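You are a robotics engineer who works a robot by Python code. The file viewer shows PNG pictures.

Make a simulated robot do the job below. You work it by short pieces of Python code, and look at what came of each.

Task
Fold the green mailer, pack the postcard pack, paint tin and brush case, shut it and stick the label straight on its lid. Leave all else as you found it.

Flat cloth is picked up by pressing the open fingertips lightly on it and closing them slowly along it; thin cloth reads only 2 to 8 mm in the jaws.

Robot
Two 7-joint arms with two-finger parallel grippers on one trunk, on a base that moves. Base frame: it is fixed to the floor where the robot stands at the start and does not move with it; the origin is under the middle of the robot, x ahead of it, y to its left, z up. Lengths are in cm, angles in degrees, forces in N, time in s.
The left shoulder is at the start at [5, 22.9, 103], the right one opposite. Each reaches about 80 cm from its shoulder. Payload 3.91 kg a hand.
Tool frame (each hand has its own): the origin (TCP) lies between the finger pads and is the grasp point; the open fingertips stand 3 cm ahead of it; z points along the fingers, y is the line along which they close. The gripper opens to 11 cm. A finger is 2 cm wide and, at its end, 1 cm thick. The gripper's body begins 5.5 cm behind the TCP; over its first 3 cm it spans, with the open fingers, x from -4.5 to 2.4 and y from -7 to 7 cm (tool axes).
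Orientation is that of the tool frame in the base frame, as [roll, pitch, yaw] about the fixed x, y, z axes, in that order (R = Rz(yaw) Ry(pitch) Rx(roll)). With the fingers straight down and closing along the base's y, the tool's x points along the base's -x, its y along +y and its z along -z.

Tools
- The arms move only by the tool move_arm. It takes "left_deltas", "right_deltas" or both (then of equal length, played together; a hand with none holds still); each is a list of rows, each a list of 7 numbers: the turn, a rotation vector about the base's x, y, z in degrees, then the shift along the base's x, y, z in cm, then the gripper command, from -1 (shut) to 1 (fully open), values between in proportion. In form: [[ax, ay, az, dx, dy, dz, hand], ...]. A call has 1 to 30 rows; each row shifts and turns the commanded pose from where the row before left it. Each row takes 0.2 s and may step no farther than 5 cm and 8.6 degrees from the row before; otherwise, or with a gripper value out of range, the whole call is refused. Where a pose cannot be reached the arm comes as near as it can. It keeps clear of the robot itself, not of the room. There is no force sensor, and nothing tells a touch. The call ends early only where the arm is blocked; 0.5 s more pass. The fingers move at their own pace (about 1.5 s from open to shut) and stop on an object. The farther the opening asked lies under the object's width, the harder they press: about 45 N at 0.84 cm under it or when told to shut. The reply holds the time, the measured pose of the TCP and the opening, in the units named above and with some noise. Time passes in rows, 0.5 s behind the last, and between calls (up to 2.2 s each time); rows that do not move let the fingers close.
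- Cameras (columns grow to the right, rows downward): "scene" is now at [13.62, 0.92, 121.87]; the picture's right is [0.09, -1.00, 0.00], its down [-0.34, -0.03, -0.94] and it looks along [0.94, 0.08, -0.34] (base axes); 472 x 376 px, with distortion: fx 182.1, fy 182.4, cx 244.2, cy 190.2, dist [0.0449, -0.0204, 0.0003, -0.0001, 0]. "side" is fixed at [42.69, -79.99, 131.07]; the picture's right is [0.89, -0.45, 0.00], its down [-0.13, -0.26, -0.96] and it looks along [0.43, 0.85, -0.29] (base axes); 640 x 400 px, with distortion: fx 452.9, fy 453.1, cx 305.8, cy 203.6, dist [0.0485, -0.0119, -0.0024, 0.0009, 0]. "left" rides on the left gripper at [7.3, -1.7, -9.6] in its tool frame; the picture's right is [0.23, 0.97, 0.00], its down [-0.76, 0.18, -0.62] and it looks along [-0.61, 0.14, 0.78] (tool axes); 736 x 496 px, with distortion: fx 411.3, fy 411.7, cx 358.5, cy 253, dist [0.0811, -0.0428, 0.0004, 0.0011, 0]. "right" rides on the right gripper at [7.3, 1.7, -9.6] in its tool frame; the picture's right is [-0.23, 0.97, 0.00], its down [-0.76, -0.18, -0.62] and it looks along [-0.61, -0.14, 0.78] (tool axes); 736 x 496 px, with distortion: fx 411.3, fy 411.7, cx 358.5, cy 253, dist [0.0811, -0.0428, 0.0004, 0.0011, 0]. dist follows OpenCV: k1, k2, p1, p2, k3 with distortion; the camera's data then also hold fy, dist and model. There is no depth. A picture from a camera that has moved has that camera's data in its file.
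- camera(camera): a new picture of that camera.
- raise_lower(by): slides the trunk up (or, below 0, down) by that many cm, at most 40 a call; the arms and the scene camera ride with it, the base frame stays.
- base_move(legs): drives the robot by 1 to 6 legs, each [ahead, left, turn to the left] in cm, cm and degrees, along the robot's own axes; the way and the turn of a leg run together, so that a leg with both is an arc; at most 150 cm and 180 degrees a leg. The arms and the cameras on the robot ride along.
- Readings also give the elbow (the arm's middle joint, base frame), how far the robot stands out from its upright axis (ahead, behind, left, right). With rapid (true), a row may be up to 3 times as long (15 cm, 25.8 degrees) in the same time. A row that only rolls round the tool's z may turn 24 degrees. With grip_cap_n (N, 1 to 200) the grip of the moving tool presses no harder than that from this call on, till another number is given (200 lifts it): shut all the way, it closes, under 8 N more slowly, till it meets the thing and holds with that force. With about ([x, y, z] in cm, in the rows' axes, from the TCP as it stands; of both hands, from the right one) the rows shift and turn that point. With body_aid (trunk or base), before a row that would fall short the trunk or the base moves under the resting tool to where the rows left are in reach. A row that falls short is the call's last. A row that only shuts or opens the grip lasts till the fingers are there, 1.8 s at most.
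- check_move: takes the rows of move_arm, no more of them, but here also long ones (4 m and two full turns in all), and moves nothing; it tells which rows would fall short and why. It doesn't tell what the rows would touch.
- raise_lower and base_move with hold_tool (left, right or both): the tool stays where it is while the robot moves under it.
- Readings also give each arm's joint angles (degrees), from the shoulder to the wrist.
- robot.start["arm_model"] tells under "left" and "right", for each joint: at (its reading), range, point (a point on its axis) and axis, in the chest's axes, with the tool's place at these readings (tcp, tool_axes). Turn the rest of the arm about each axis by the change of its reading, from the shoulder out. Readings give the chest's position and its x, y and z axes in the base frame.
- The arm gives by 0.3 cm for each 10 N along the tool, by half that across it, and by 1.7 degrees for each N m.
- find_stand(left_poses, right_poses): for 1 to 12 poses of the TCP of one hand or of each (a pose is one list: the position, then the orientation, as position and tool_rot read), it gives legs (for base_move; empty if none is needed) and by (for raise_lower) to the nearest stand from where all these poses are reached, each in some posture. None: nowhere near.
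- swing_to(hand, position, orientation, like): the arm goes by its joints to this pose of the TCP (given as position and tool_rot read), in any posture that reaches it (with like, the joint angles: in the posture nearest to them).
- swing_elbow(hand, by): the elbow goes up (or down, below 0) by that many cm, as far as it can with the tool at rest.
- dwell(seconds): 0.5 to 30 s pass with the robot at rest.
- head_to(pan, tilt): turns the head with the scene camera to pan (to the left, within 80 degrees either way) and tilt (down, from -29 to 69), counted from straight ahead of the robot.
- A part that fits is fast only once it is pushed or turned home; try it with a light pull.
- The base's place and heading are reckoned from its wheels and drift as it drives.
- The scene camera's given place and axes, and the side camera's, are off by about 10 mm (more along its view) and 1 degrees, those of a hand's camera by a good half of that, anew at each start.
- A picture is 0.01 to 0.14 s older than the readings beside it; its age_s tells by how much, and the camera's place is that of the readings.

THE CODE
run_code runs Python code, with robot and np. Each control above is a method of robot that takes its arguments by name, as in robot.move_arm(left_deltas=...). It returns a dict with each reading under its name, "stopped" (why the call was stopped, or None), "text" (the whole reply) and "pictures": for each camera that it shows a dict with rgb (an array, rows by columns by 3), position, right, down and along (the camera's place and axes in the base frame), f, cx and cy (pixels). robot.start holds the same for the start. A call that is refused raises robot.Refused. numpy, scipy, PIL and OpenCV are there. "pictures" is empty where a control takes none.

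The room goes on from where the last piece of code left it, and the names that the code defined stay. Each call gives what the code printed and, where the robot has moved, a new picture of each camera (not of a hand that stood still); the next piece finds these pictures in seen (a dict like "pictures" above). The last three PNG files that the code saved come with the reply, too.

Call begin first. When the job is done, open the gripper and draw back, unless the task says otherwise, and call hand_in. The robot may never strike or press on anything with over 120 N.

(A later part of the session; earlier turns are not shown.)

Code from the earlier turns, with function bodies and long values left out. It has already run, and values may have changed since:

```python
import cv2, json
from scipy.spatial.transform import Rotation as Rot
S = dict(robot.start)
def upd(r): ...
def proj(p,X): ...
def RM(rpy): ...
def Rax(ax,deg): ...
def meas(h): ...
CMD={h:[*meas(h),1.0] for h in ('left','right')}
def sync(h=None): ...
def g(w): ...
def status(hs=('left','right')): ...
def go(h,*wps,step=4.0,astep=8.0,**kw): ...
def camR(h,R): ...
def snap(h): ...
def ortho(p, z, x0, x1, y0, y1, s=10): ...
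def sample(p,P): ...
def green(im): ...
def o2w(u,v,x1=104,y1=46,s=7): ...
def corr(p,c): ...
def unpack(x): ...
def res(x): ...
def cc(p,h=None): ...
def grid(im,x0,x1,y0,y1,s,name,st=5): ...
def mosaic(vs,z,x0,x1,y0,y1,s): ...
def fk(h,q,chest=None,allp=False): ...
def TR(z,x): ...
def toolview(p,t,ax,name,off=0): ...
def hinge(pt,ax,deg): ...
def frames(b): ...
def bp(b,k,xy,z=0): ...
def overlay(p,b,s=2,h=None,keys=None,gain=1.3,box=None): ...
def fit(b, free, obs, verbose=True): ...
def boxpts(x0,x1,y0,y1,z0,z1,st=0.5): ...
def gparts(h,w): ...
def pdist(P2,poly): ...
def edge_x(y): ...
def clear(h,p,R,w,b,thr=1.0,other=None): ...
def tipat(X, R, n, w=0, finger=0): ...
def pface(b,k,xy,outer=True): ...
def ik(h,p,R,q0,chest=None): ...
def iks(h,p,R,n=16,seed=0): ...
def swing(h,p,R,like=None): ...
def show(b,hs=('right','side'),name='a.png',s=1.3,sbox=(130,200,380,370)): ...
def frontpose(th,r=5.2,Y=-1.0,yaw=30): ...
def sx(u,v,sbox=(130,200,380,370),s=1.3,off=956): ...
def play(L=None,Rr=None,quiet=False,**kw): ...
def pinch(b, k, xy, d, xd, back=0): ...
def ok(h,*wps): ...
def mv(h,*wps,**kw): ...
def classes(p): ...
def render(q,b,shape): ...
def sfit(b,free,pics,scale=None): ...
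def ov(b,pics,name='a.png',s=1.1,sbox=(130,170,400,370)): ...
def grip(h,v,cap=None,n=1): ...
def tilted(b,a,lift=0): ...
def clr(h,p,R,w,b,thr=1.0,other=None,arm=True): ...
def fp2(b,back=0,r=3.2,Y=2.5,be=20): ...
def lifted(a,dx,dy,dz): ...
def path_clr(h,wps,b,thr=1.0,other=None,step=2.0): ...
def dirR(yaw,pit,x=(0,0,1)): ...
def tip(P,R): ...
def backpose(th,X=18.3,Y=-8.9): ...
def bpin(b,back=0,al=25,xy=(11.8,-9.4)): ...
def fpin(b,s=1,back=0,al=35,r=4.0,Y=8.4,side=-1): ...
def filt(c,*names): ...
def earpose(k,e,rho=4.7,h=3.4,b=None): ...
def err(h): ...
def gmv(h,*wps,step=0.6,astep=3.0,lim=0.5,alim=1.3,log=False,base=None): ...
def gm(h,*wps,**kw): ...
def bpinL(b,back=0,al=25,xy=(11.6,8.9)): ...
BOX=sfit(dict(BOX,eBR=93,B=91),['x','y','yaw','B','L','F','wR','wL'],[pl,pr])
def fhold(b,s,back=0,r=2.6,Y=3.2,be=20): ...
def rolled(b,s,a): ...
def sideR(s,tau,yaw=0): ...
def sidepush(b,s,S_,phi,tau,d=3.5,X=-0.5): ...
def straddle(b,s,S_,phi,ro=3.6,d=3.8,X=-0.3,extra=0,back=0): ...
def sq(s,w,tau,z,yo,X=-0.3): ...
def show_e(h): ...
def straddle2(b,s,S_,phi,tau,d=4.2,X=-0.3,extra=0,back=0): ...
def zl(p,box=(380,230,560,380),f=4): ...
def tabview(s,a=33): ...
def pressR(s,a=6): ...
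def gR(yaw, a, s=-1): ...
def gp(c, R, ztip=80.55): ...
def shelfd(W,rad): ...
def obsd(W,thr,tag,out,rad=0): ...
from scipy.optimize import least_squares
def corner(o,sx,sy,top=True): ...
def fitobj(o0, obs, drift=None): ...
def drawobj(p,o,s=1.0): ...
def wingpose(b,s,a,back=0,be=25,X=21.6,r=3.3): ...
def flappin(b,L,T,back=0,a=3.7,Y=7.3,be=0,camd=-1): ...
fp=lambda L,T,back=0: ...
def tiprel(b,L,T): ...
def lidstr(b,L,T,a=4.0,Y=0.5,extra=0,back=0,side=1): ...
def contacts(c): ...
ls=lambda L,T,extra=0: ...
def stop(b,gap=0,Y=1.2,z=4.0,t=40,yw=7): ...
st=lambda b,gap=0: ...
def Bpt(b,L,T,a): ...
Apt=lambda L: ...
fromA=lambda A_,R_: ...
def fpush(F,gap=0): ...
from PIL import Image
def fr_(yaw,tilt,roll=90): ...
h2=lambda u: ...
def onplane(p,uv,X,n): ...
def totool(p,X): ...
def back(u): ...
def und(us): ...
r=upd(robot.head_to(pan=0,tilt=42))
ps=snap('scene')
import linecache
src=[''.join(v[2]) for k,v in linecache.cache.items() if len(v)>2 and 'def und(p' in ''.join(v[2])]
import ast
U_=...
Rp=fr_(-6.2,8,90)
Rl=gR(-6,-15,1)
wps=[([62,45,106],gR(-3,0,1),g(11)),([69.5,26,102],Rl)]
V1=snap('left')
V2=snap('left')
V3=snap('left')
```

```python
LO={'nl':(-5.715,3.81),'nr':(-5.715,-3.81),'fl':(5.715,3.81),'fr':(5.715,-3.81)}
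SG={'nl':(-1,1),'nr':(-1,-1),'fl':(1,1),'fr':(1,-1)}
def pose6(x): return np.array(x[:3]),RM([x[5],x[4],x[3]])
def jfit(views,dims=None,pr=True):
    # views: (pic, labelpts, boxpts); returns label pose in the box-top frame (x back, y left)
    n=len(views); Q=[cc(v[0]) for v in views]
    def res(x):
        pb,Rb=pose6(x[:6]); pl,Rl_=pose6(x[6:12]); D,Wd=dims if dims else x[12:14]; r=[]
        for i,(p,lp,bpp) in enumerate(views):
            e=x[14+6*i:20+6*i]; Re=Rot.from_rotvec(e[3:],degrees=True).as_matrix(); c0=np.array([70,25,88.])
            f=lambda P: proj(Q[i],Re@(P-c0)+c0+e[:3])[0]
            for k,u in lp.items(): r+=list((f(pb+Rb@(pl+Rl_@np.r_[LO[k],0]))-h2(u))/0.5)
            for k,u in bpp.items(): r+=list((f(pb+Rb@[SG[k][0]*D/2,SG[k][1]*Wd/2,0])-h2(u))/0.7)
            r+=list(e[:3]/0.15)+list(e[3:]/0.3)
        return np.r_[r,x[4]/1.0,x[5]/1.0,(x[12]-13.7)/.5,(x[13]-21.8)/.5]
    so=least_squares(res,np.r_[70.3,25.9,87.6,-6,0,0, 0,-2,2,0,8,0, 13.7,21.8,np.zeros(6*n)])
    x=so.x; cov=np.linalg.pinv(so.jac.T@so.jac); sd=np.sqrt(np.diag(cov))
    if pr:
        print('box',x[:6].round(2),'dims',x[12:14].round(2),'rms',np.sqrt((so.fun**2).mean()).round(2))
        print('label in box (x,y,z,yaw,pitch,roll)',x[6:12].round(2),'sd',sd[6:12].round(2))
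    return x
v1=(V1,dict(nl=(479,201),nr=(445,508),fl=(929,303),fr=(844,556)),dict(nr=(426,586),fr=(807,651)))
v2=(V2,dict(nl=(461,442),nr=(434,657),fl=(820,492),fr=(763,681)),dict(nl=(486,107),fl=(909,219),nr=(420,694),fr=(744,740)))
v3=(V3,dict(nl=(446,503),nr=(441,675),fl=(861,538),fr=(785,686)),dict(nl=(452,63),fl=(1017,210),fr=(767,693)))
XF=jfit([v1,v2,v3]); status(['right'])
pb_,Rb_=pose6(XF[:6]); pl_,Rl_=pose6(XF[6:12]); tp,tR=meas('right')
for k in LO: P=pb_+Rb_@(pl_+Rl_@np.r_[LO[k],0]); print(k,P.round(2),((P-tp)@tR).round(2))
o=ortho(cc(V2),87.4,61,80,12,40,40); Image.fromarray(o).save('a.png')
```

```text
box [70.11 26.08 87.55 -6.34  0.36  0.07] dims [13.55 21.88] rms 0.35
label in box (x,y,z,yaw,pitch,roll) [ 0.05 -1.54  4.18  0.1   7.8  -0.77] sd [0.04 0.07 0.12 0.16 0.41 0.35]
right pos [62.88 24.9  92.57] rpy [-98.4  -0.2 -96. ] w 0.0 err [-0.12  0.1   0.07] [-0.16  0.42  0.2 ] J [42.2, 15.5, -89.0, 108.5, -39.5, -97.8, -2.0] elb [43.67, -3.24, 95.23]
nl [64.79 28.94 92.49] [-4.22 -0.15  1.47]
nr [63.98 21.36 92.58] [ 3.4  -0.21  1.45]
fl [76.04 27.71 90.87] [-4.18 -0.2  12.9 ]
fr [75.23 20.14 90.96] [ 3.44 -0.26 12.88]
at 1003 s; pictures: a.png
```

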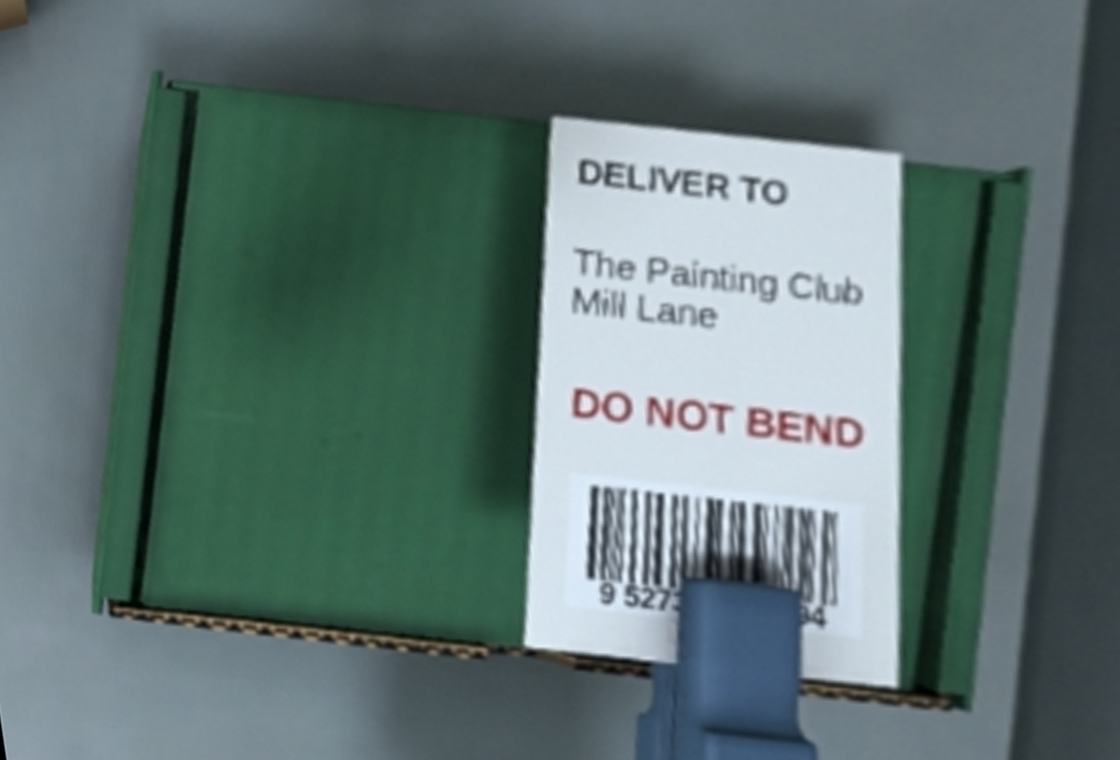

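```python
Pfar=pb_+Rb_@(pl_+Rl_@[5.715,0,0]); FT=(Pfar-tp)@tR; print(FT)
Rp2=Rax('z',-6.3)@Rax('x',0.5)@Rax('z',6.3)@fr_(-6.3,10,90)
Tfar=pb_+Rb_@[5.82,-1.95,-0.15]; print(Tfar)
pT=Tfar-Rp2@FT; print(pT)
gm('right',(pT+[0,0,0.8],Rp2),step=0.8); status(['right'])
W3=snap('left'); W0=snap('right')
mv('left',([70.5,33,105],Rl),step=3); W2=snap('left')
mv('left',([70.5,25,102],Rl),step=3); W1=snap('left')
def lab_pred(p):
    tp,tR=meas('right'); return {k:tp+tR@LT[k] for k in LT}
LT={k:((pb_+Rb_@(pl_+Rl_@np.r_[LO[k],0]))-tp)@tR for k in LO}
def tiles(p,pts,r=14,f=8):
    out=[]; cs=[]
    for k,P in pts.items():
        u=proj(cc(p),P)[0]; x0,y0=int(round(u[0]))-r,int(round(u[1]))-r
        im=np.pad(p['rgb'],((60,60),(60,60),(0,0)))[max(0,y0+60):y0+60+2*r,max(0,x0+60):x0+60+2*r]
        if im.shape[:2]!=(2*r,2*r): im=np.zeros((2*r,2*r,3),np.uint8)
        im=cv2.resize(im,None,fx=f,fy=f,interpolation=cv2.INTER_CUBIC).copy()
        cv2.circle(im,tuple(((u-[x0,y0]+.5)*f).astype(int)),3,(255,0,0),1); cv2.putText(im,k,(3,14),0,.5,(255,255,0),1); out.append(im)
    return np.hstack(out)
BC={'B'+k:pb_+Rb_@[SG[k][0]*XF[12]/2,SG[k][1]*XF[13]/2,0] for k in SG}
Image.fromarray(np.vstack([tiles(p,{**lab_pred(p),**BC}) for p in(W1,W2,W3)])).save('a.png')
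Image.fromarray(np.rot90(zl(W0,(280,0,560,380),4),-1).copy()).save('b.png')
Image.fromarray(cv2.resize(W1['rgb'],None,fx=2,fy=2,interpolation=cv2.INTER_CUBIC)).save('c.png')
```

```text
[-0.37 -0.23 12.89]
[75.68 23.5  87.36]
[62.98 24.51 89.36]
guarded ok, max dev [0.18 0.36]
right pos [63.   24.52 90.13] rpy [-100.     0.6  -96.2] w 0.0 err [ 0.02  0.01 -0.03] [ 0.1  -0.01  0.1 ] J [40.3, 16.1, -89.2, 106.2, -39.6, -95.5, 1.0] elb [42.54, -3.39, 94.72]
left pos [ 70.41  32.87 104.96] rpy [180. -15.  84.] w 10.97 err [-0.09 -0.13 -0.04] [-0. -0.  0.] J [109.6, 9.3, -110.6, 72.8, 104.6, -92.1, -37.5] elb [52.54, 52.11, 127.58]
left pos [ 70.53  24.82 102.08] rpy [180.  -14.9  84. ] w 10.97 err [ 0.03 -0.18  0.08] [-0.1   0.01 -0.  ] J [104.5, -4.8, -110.1, 58.8, 104.8, -92.0, -36.4] elb [53.18, 44.42, 124.91]
at 1007 s; pictures: scene, right, left, side, a.png, b.png, c.png
```

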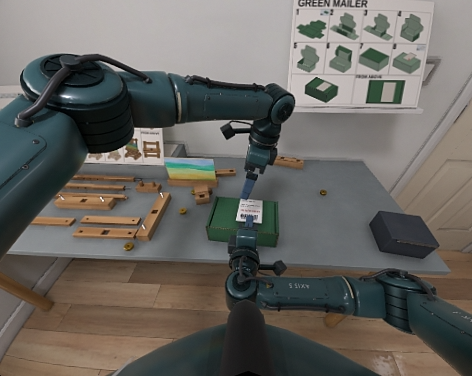

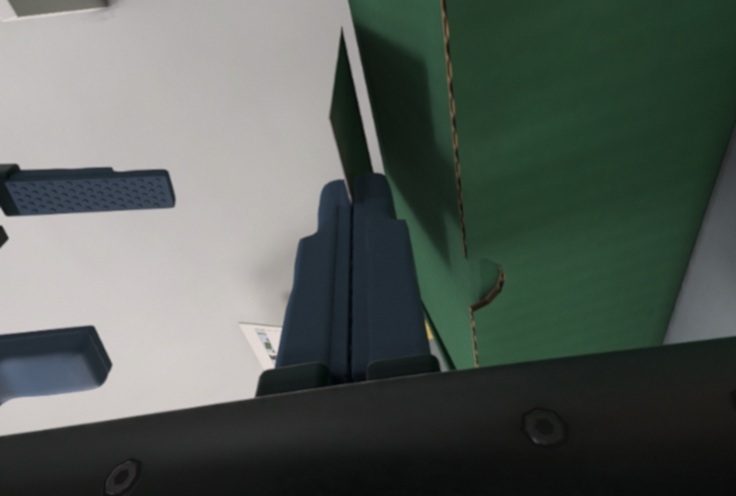

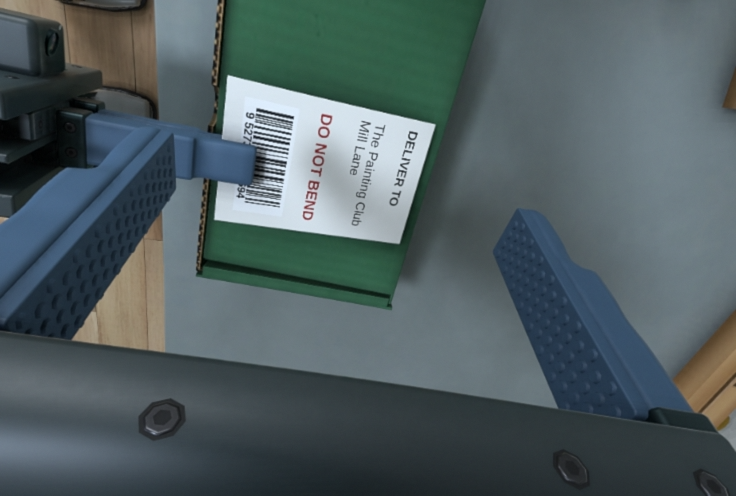

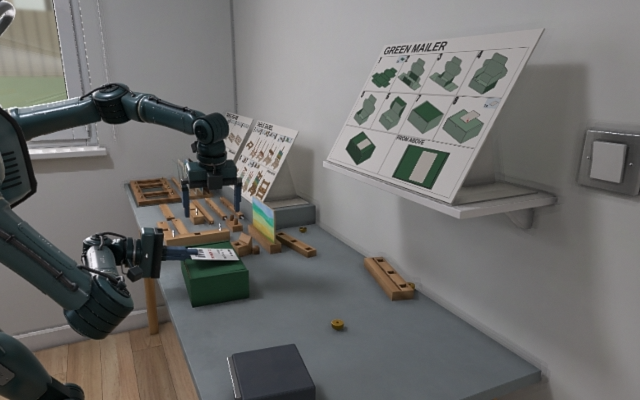

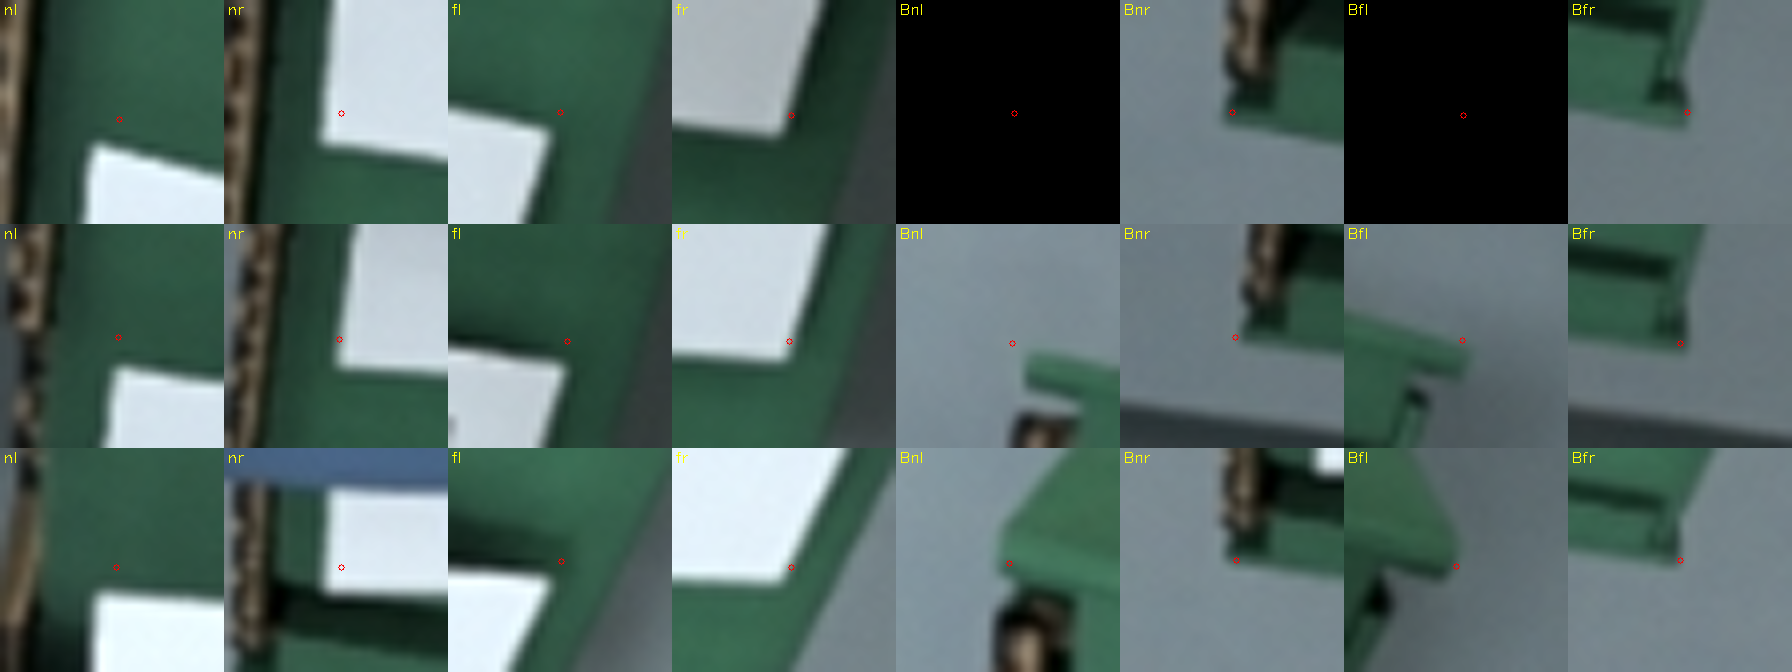

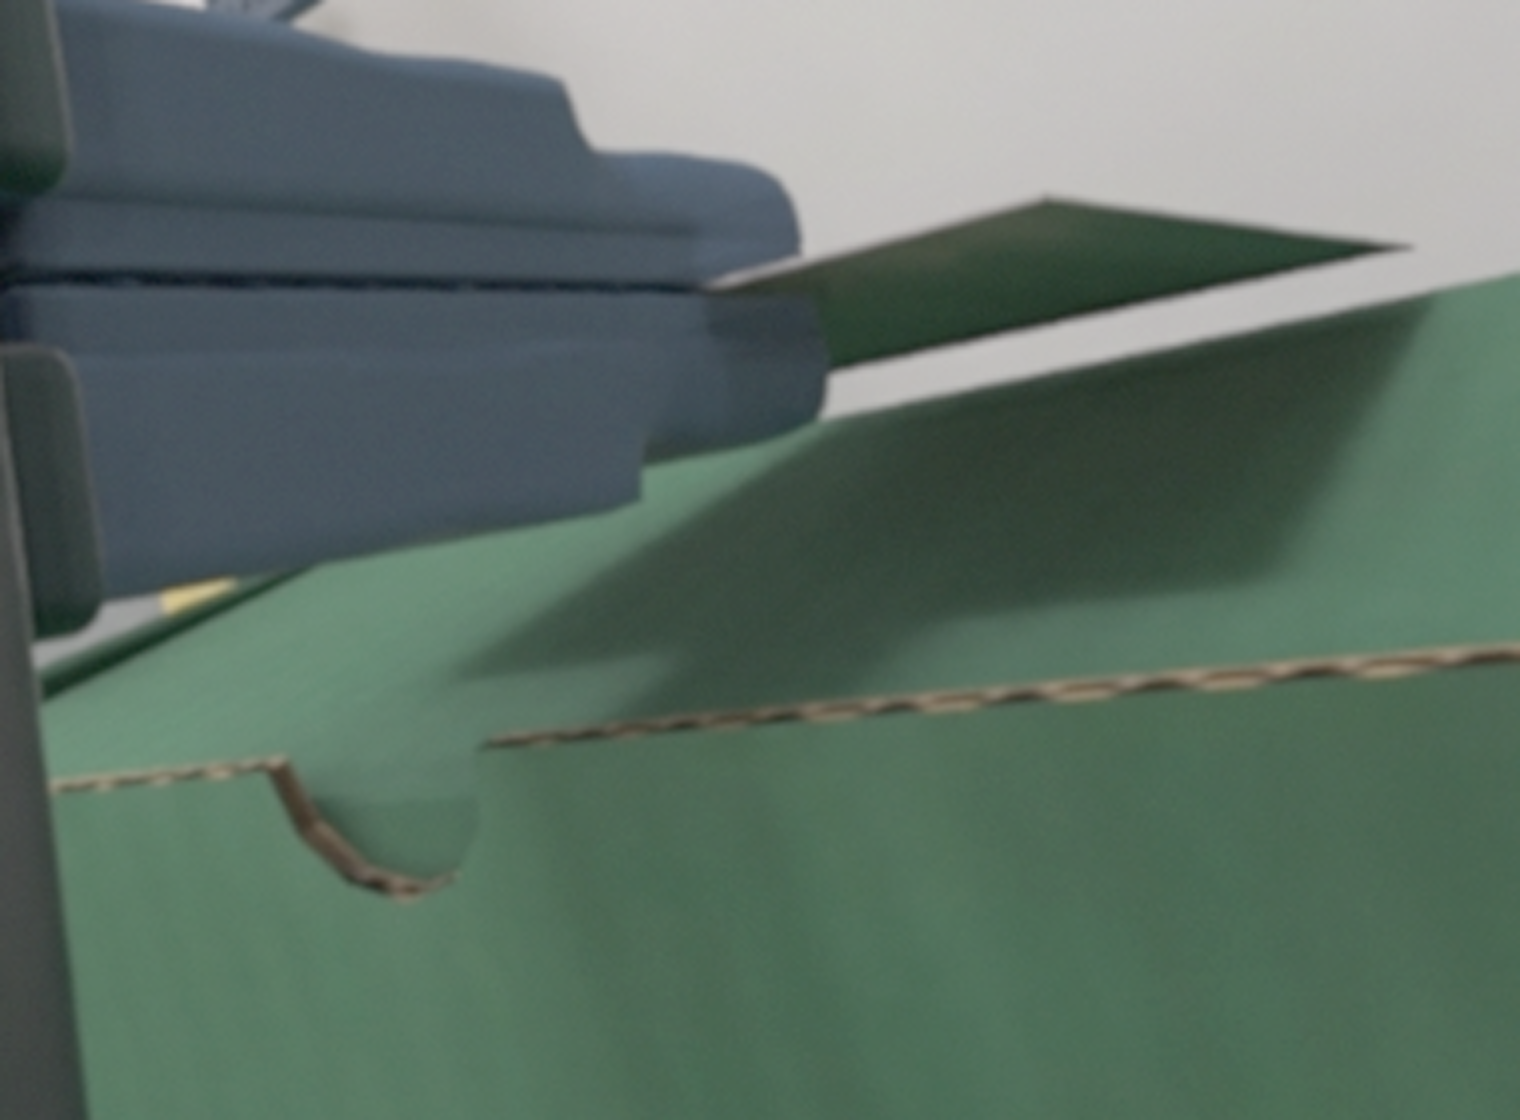

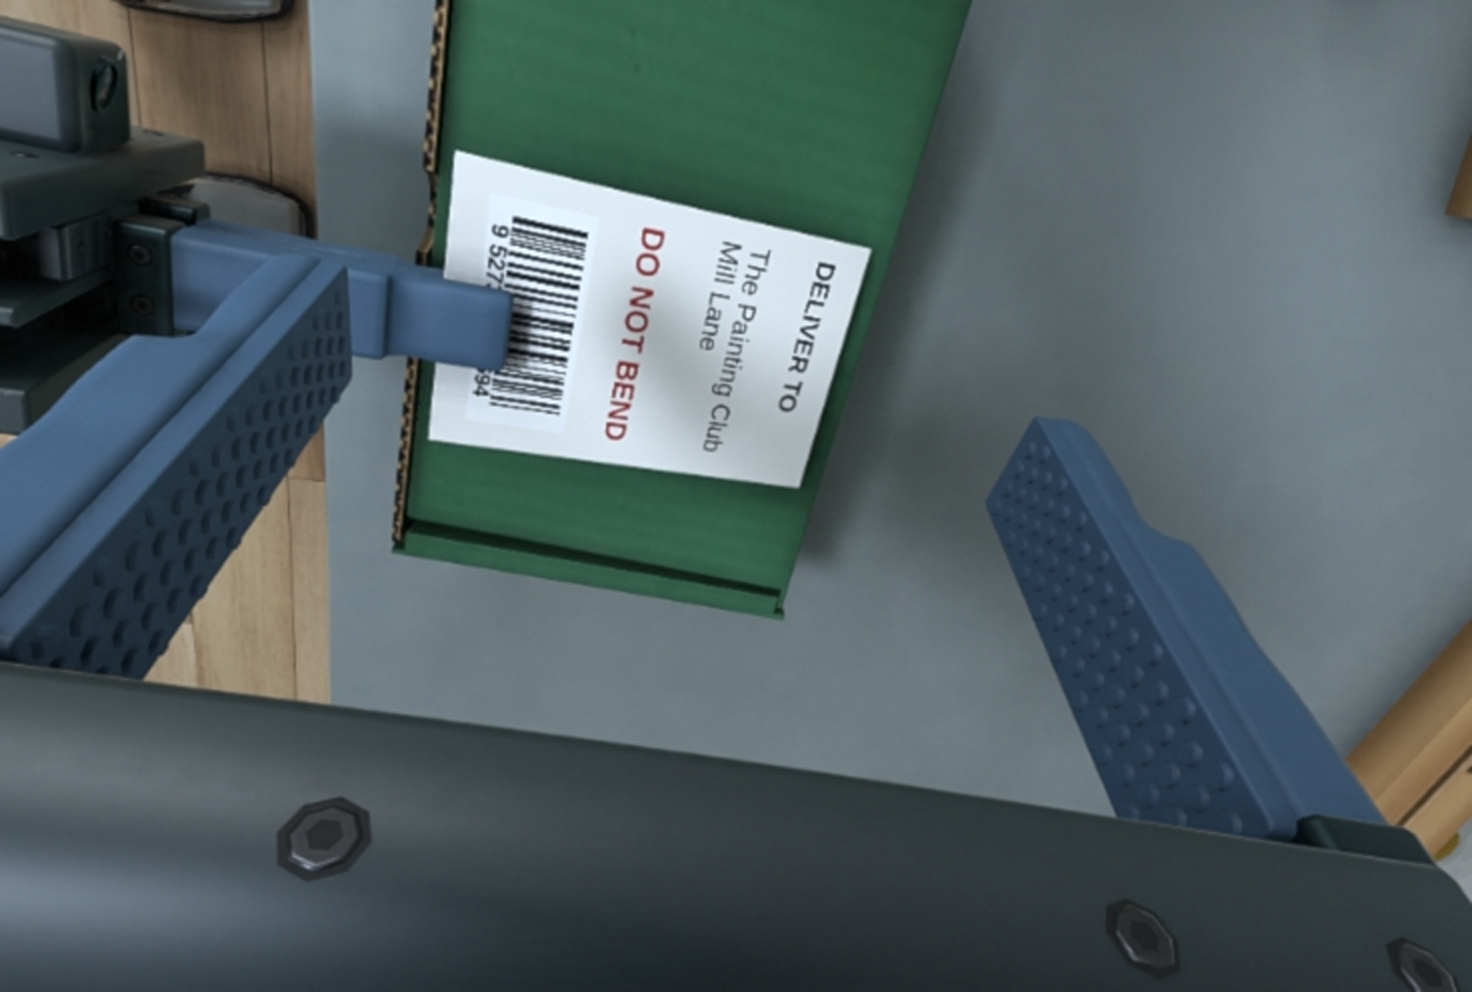

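```python
PT={**lab_pred(W1),**BC}
def fromtiles(p,d,PT,r=14,f=8):
    lp={};bpp={}
    for k,v in d.items():
        u=proj(cc(p),PT[k])[0]; x0,y0=int(round(u[0]))-r,int(round(u[1]))-r
        px=np.array(v)/f-.5+[x0,y0]; px2=(px+.5)*2-.5
        (bpp if k[0]=='B' else lp)[k.lstrip('B')]=px2
    return p,lp,bpp
w1=fromtiles(W1,dict(nl=(93,143),nr=(97,143),fl=(105,131),fr=(109,136),Bnr=(102,122),Bfr=(120,127)),PT)
w2=fromtiles(W2,dict(nl=(117,143),nr=(113,143),fl=(120,143),fr=(115,138),Bnl=(131,127),Bnr=(121,117),Bfl=(126,124),Bfr=(120,127)),PT)
w3=fromtiles(W3,dict(nl=(94,144),nr=(100,144),fl=(105,128),fr=(110,136),Bnl=(104,118),Bnr=(106,112),Bfl=(114,118),Bfr=(112,119)),PT)
XG=jfit([w1,w2,w3])
plg,Rlg=pose6(XG[6:12]); print('far mid',plg+Rlg@[5.715,0,0],'near mid',plg+Rlg@[-5.715,0,0])
def bortho(p,z,X=None,s=40):
    X=XF if X is None else X
    pb,Rb=pose6([*X[:4],0,0]); xs=9-(np.arange(18*s)+.5)/s; ys=13-(np.arange(26*s)+.5)/s
    A,B=np.meshgrid(xs,ys,indexing='ij'); P=np.stack([A,B,np.full_like(A,z)],-1)@Rb.T+pb
    return sample(cc(p),P)
Image.fromarray(bortho(W2,-0.3,XG,50)).save('a.png')
```

```text
box [70.11 26.1  87.7  -6.35  0.23  0.02] dims [13.52 21.81] rms 0.39
label in box (x,y,z,yaw,pitch,roll) [ 0.14 -1.89  1.56  0.06  9.77 -0.  ] sd [0.02 0.05 0.09 0.15 0.36 0.35]
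far mid [ 5.77 -1.88  0.59] near mid [-5.49 -1.89  2.53]
at 1007 s; pictures: a.png
```

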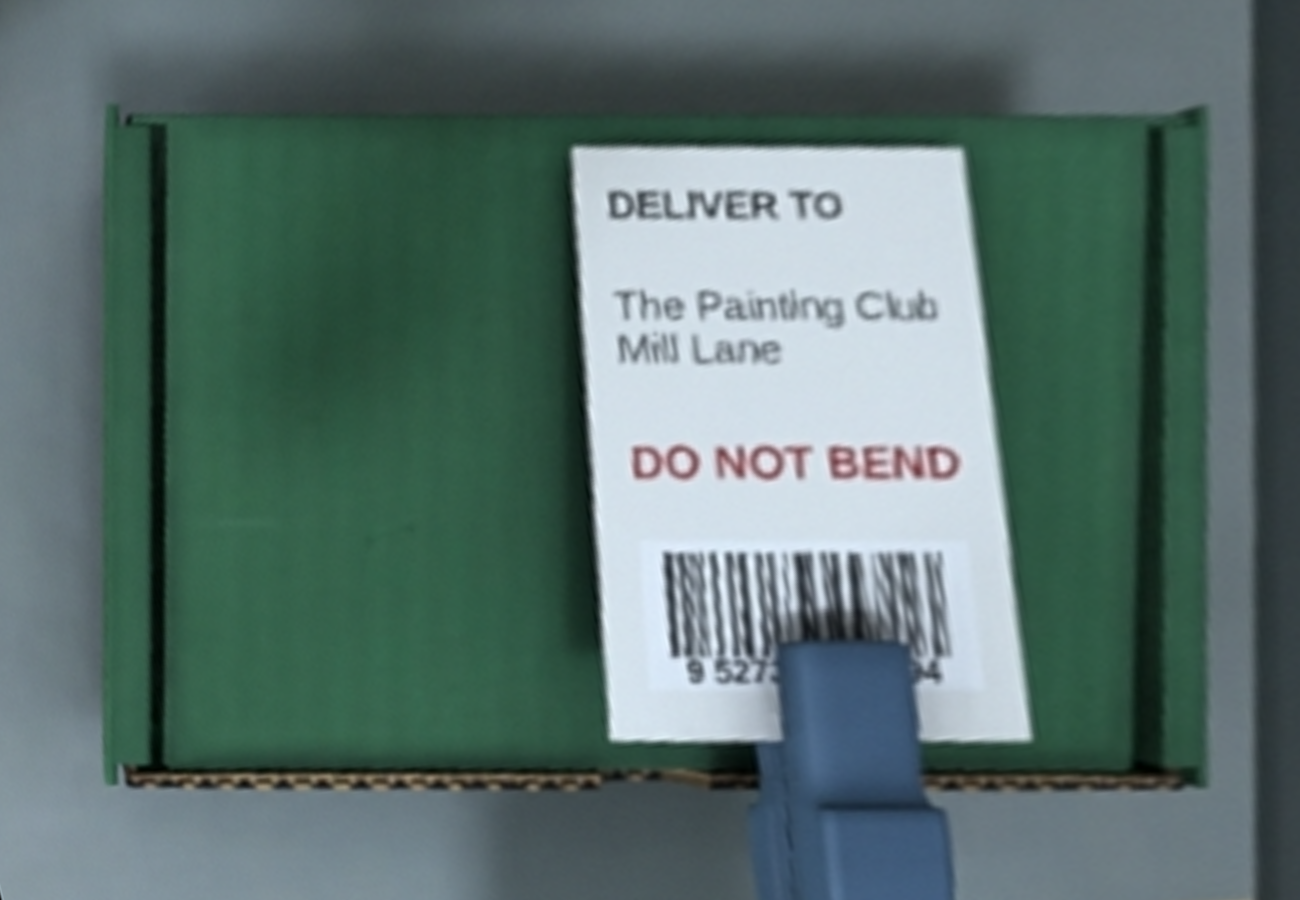

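```python
pbx,Rbx=pose6([*XG[:4],0,0])
def BX(x,y,z): return pbx+Rbx@np.array([x,y,z],float)
Rk=gR(-6.3,6,1); nL=Rbx@[np.sin(np.radians(10)),0,np.cos(np.radians(10))]
Xk=BX(4.55,-1.9,-0.15+1.25*np.tan(np.radians(10)))
pk=tipat(Xk,Rk,nL); print(Xk,pk)
grip('left',-1,cap=10)
mv('left',(pk+[0,2,7],Rk),(pk+[0,0,3],Rk),step=2.5)
gm('right',(CMD['right'][0]+Rbx@[0.04,-0.04,-0.62],None),step=0.3); status(['right'])
K0=snap('right'); K1=snap('left')
Image.fromarray(np.rot90(zl(K0,(240,0,520,380),4),-1).copy()).save('b.png')
Image.fromarray(cv2.resize(K1['rgb'],None,fx=2,fy=2,interpolation=cv2.INTER_CUBIC)).save('c.png')
```

```text
[74.42 23.71 87.77] [75.08 23.52 90.93]
left width 2.88
left pos [75.04 23.51 94.04] rpy [-179.9    6.3   83.9] w 0.0 err [-0.04 -0.01  0.11] [-0.29  0.13  0.19] J [90.7, -1.2, -104.3, 48.1, 105.1, -75.7, -48.9] elb [54.27, 46.31, 117.85]
guarded ok, max dev [0.15 0.37]
right pos [62.98 24.41 89.65] rpy [-99.7   0.6 -96.2] w 0.0 err [-0.03 -0.06  0.11] [ 0.07 -0.31  0.1 ] J [39.7, 16.1, -89.6, 104.9, -40.3, -94.7, 2.1] elb [42.55, -3.32, 94.92]
at 1016 s; pictures: scene, right, left, side, b.png, c.png
```

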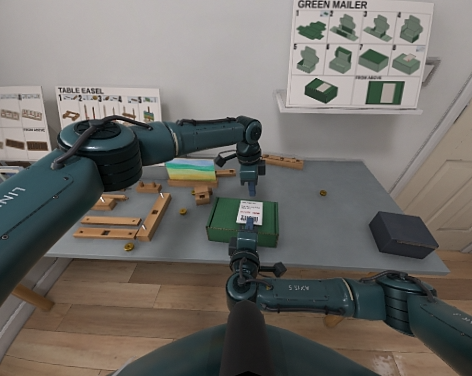

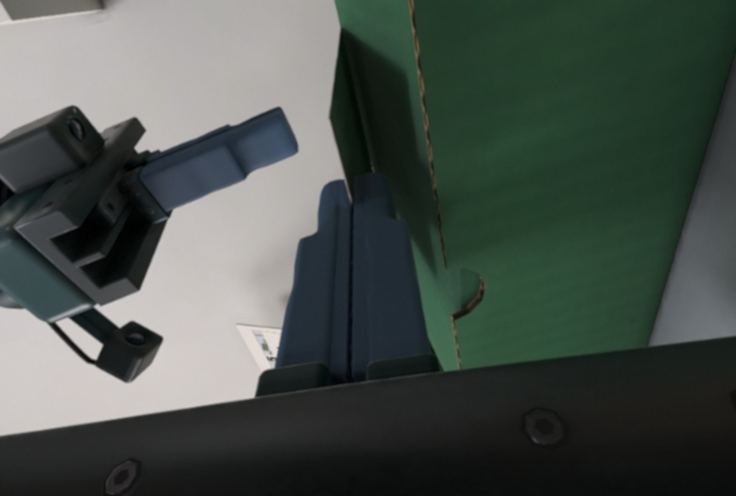

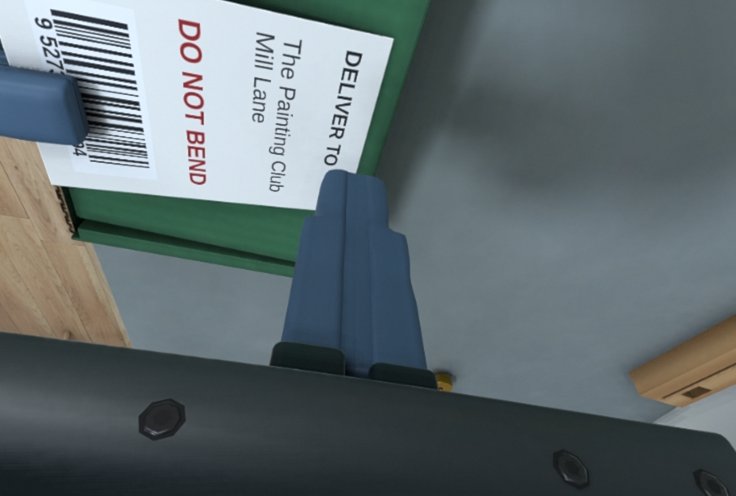

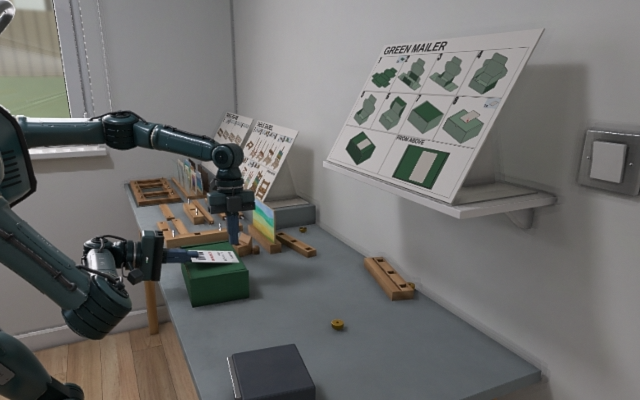

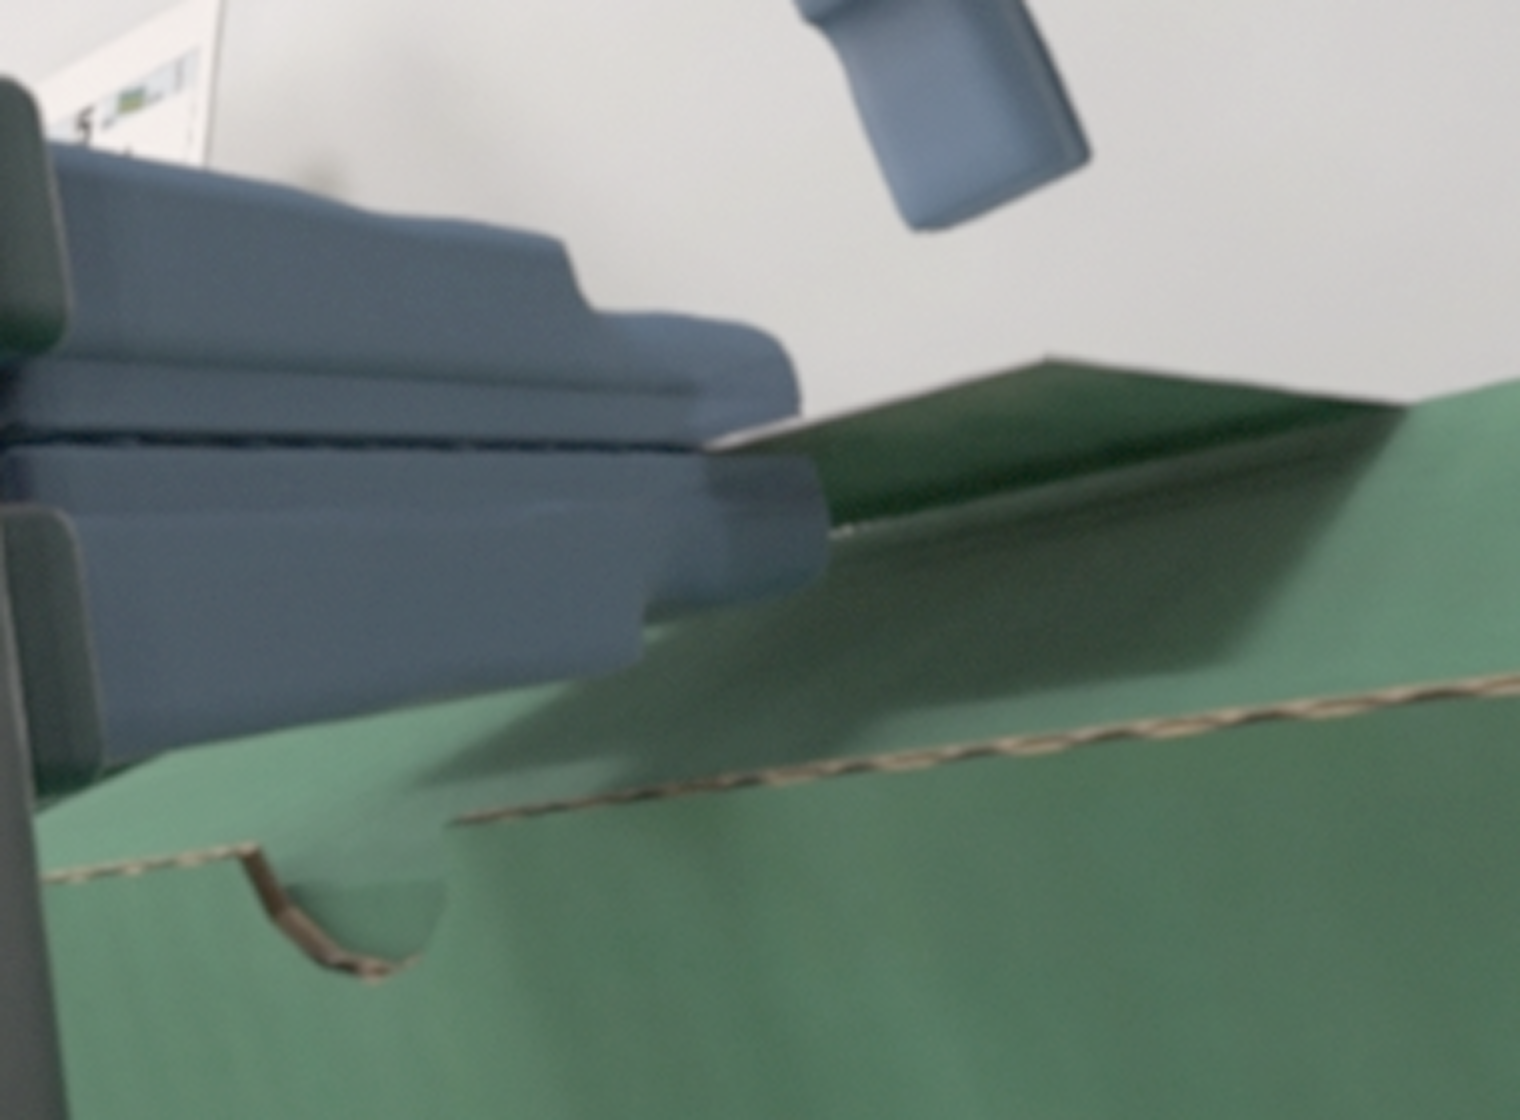

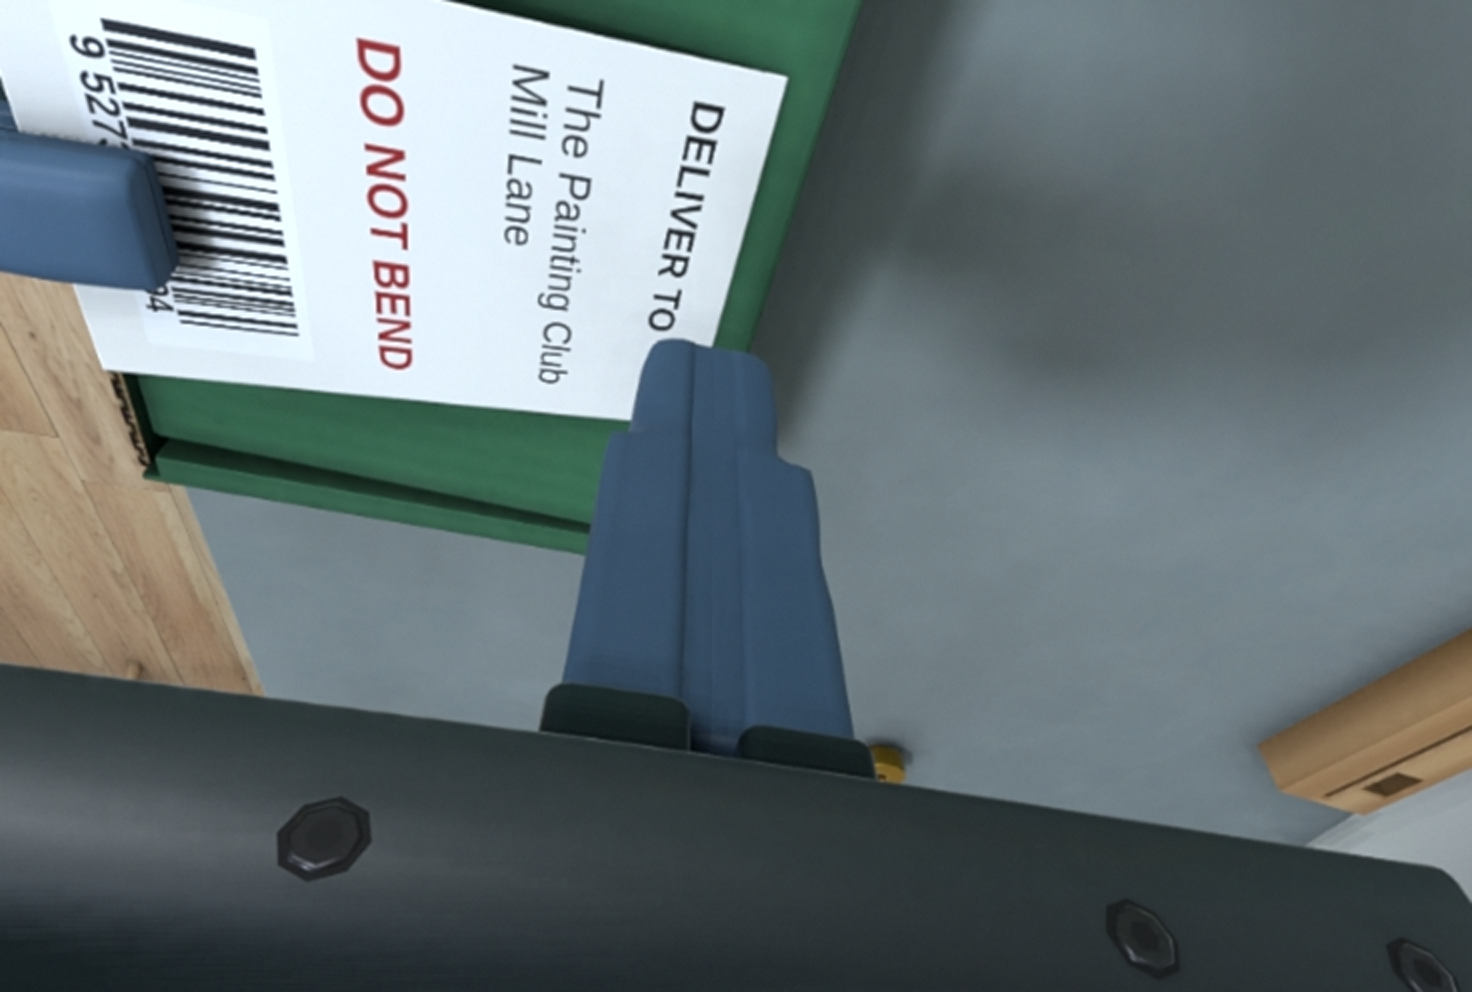

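```python
gm('right',(CMD['right'][0]+[0,0,-0.17],None),step=0.3)
pk2=pk+Rbx@[-0.8,0.3,0.05]
gm('left',(pk2+[0,0,0.8],Rk),step=0.8)
def avg(h,n=4):
    P=[];A=[]
    for i in range(n):
        grip_=CMD[h][2]; play([[0,0,0,0,0,0,grip_]] if h=='left' else None,[[0,0,0,0,0,0,grip_]] if h=='right' else None,quiet=True)
        e,a=err(h); P.append(e);A.append(a)
    return np.mean(P,0),np.mean(A,0)
e0,a0=avg('left',2); print('base',e0,a0)
ims=[]
for i in range(5):
    go('left',(CMD['left'][0]+[0,0,-0.2],None),quiet=True)
    e,a=err('left'); print(i,(CMD['left'][0]-pk2)[2].round(2),meas('left')[0].round(2),(e-e0).round(2),(a-a0).round(2),err('right'))
    ims.append(zl(snap('left'),(290,120,430,240),3))
    if (e-e0)[2]>0.2: break
Image.fromarray(np.hstack(ims[-4:])).save('a.png')
K2=snap('right'); Image.fromarray(np.rot90(zl(K2,(240,0,520,380),4),-1).copy()).save('b.png')
```

```text
guarded ok, max dev [0.14 0.37]
guarded ok, max dev [0.23 0.37]
base [-0.16 -0.13  0.07] [-0.29  0.13  0.14]
0 0.6 [74.16 23.82 91.6 ] [-0.01  0.04 -0.05] [-0.   -0.    0.05] (array([-0.04,  0.05, -0.02]), array([-0.13, -0.29,  0.1 ]))
1 0.4 [74.27 23.84 91.25] [ 0.1   0.06 -0.2 ] [-0.   -0.    0.05] (array([-0.04,  0.05, -0.02]), array([-0.13, -0.29,  0.1 ]))
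2 0.2 [74.13 23.87 91.11] [-0.04  0.1  -0.14] [-0.   -0.    0.05] (array([-0.04,  0.05, -0.02]), array([-0.13, -0.29,  0.1 ]))
3 0.0 [74.14 23.87 90.9 ] [-0.02  0.1  -0.15] [-0.   -0.    0.05] (array([-0.04,  0.05, -0.02]), array([-0.13, -0.29,  0.1 ]))
4 -0.2 [74.19 23.83 90.81] [ 0.02  0.05 -0.04] [-0.   -0.    0.05] (array([-0.04,  0.05, -0.02]), array([-0.23, -0.28,  0.1 ]))
at 1021 s; pictures: scene, left, side, a.png, b.png
```

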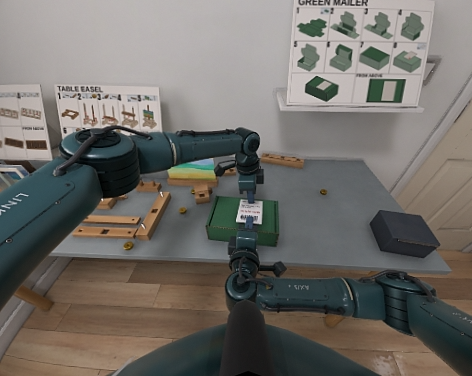

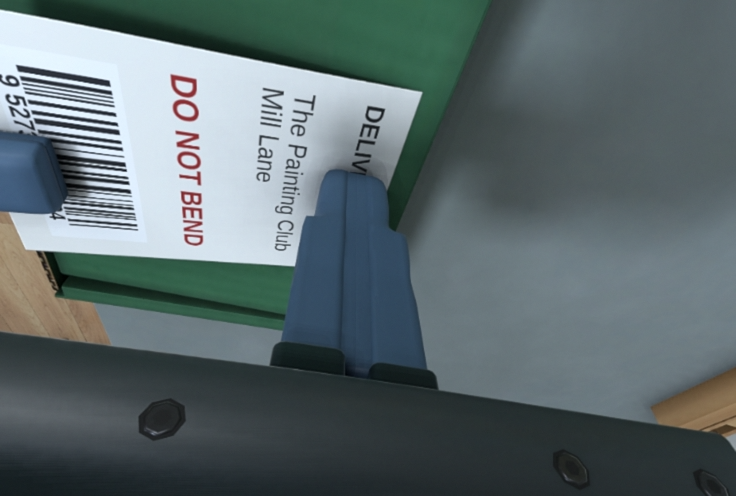

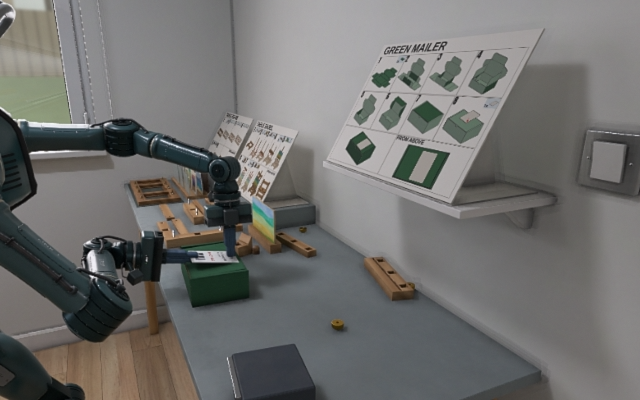

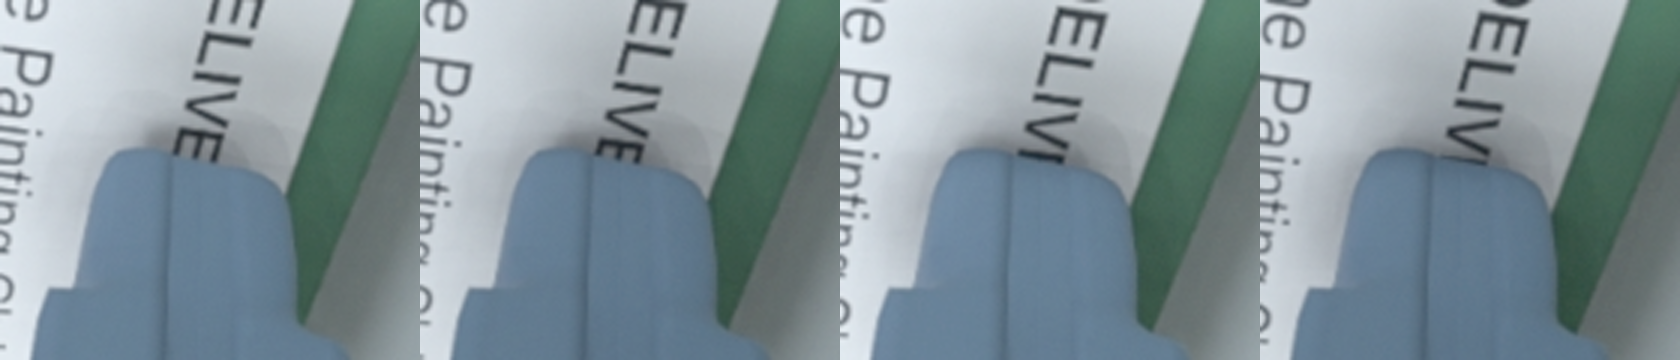

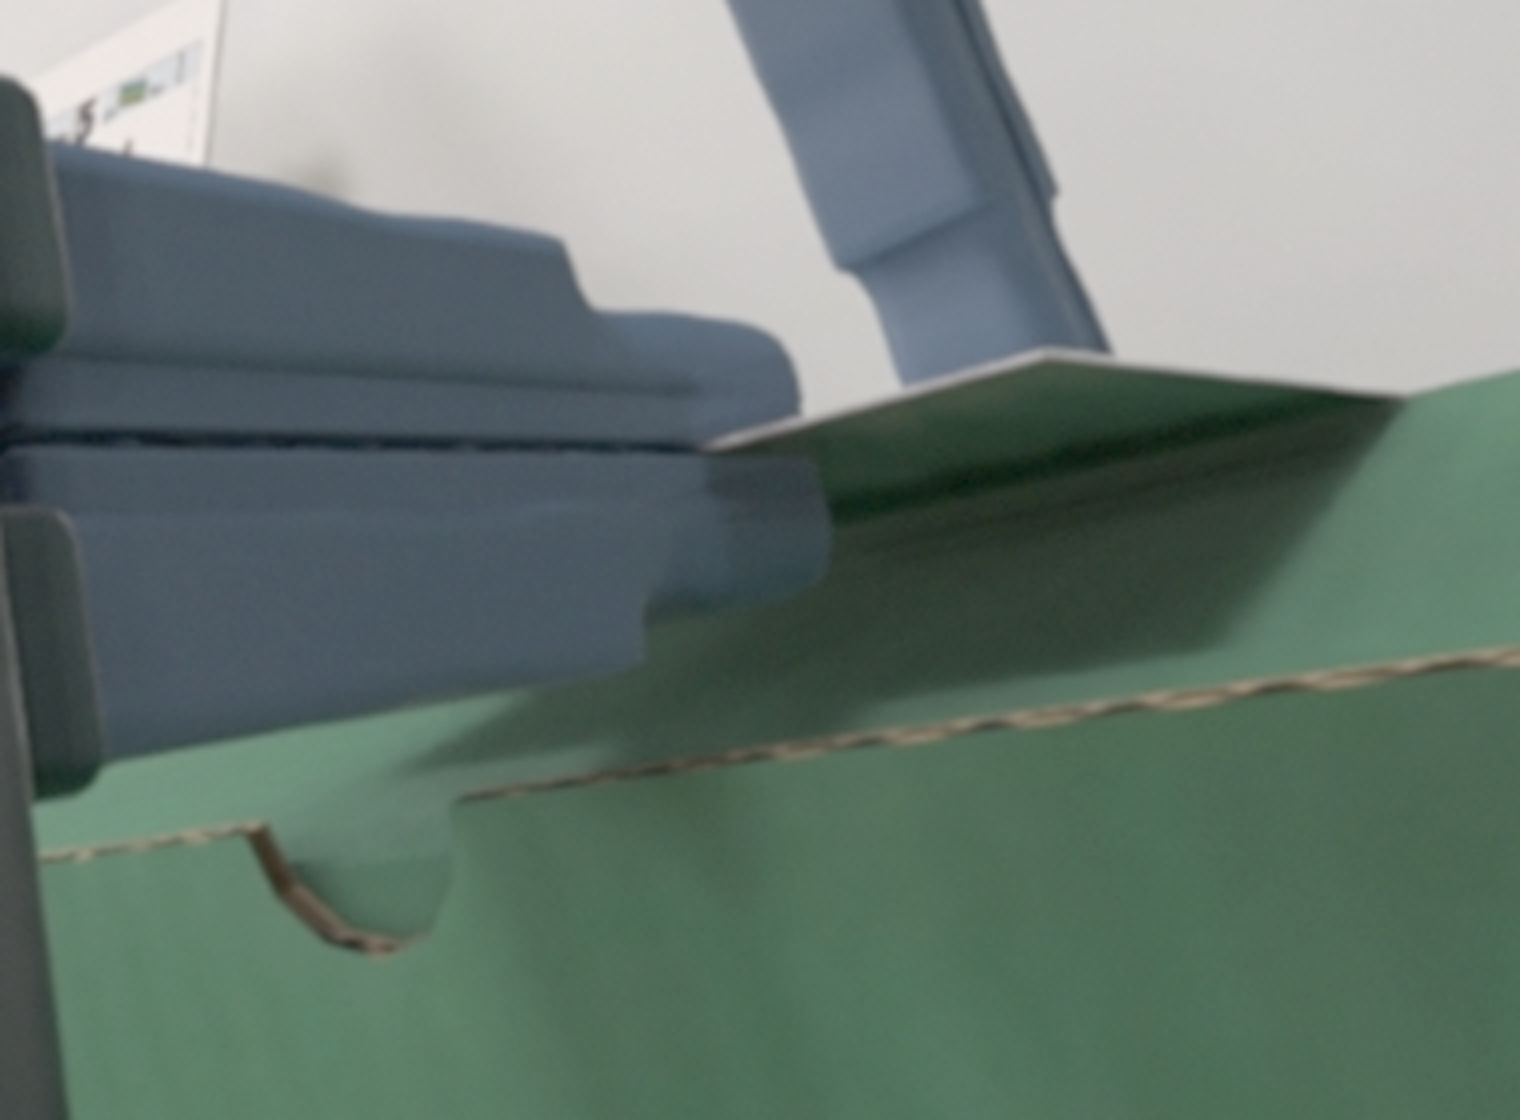

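```python
ims=[zl(snap('left'),(290,120,430,240),3)]
for i in range(2):
    go('left',(CMD['left'][0]+[0,0,-0.15],None),quiet=True)
    e,a=err('left'); print(i,(CMD['left'][0]-pk2)[2].round(2),meas('left')[0].round(2),(e-e0).round(2),(a-a0).round(2),err('right'))
    ims.append(zl(snap('left'),(290,120,430,240),3))
    if (e-e0)[2]>0.08: break
Image.fromarray(np.hstack(ims[-4:])).save('a.png')
K3=snap('right'); Image.fromarray(np.rot90(zl(K3,(240,0,520,380),4),-1).copy()).save('b.png')
```

```text
0 -0.35 [74.2  23.86 90.74] [0.04 0.08 0.04] [-0.   -0.    0.05] (array([-0.04,  0.05, -0.03]), array([-0.23, -0.28,  0.1 ]))
1 -0.5 [74.21 23.85 90.72] [0.04 0.08 0.17] [0.01 0.1  0.04] (array([-0.04,  0.05, -0.03]), array([-0.23, -0.28,  0.1 ]))
at 1022 s; pictures: scene, side, a.png, b.png
```

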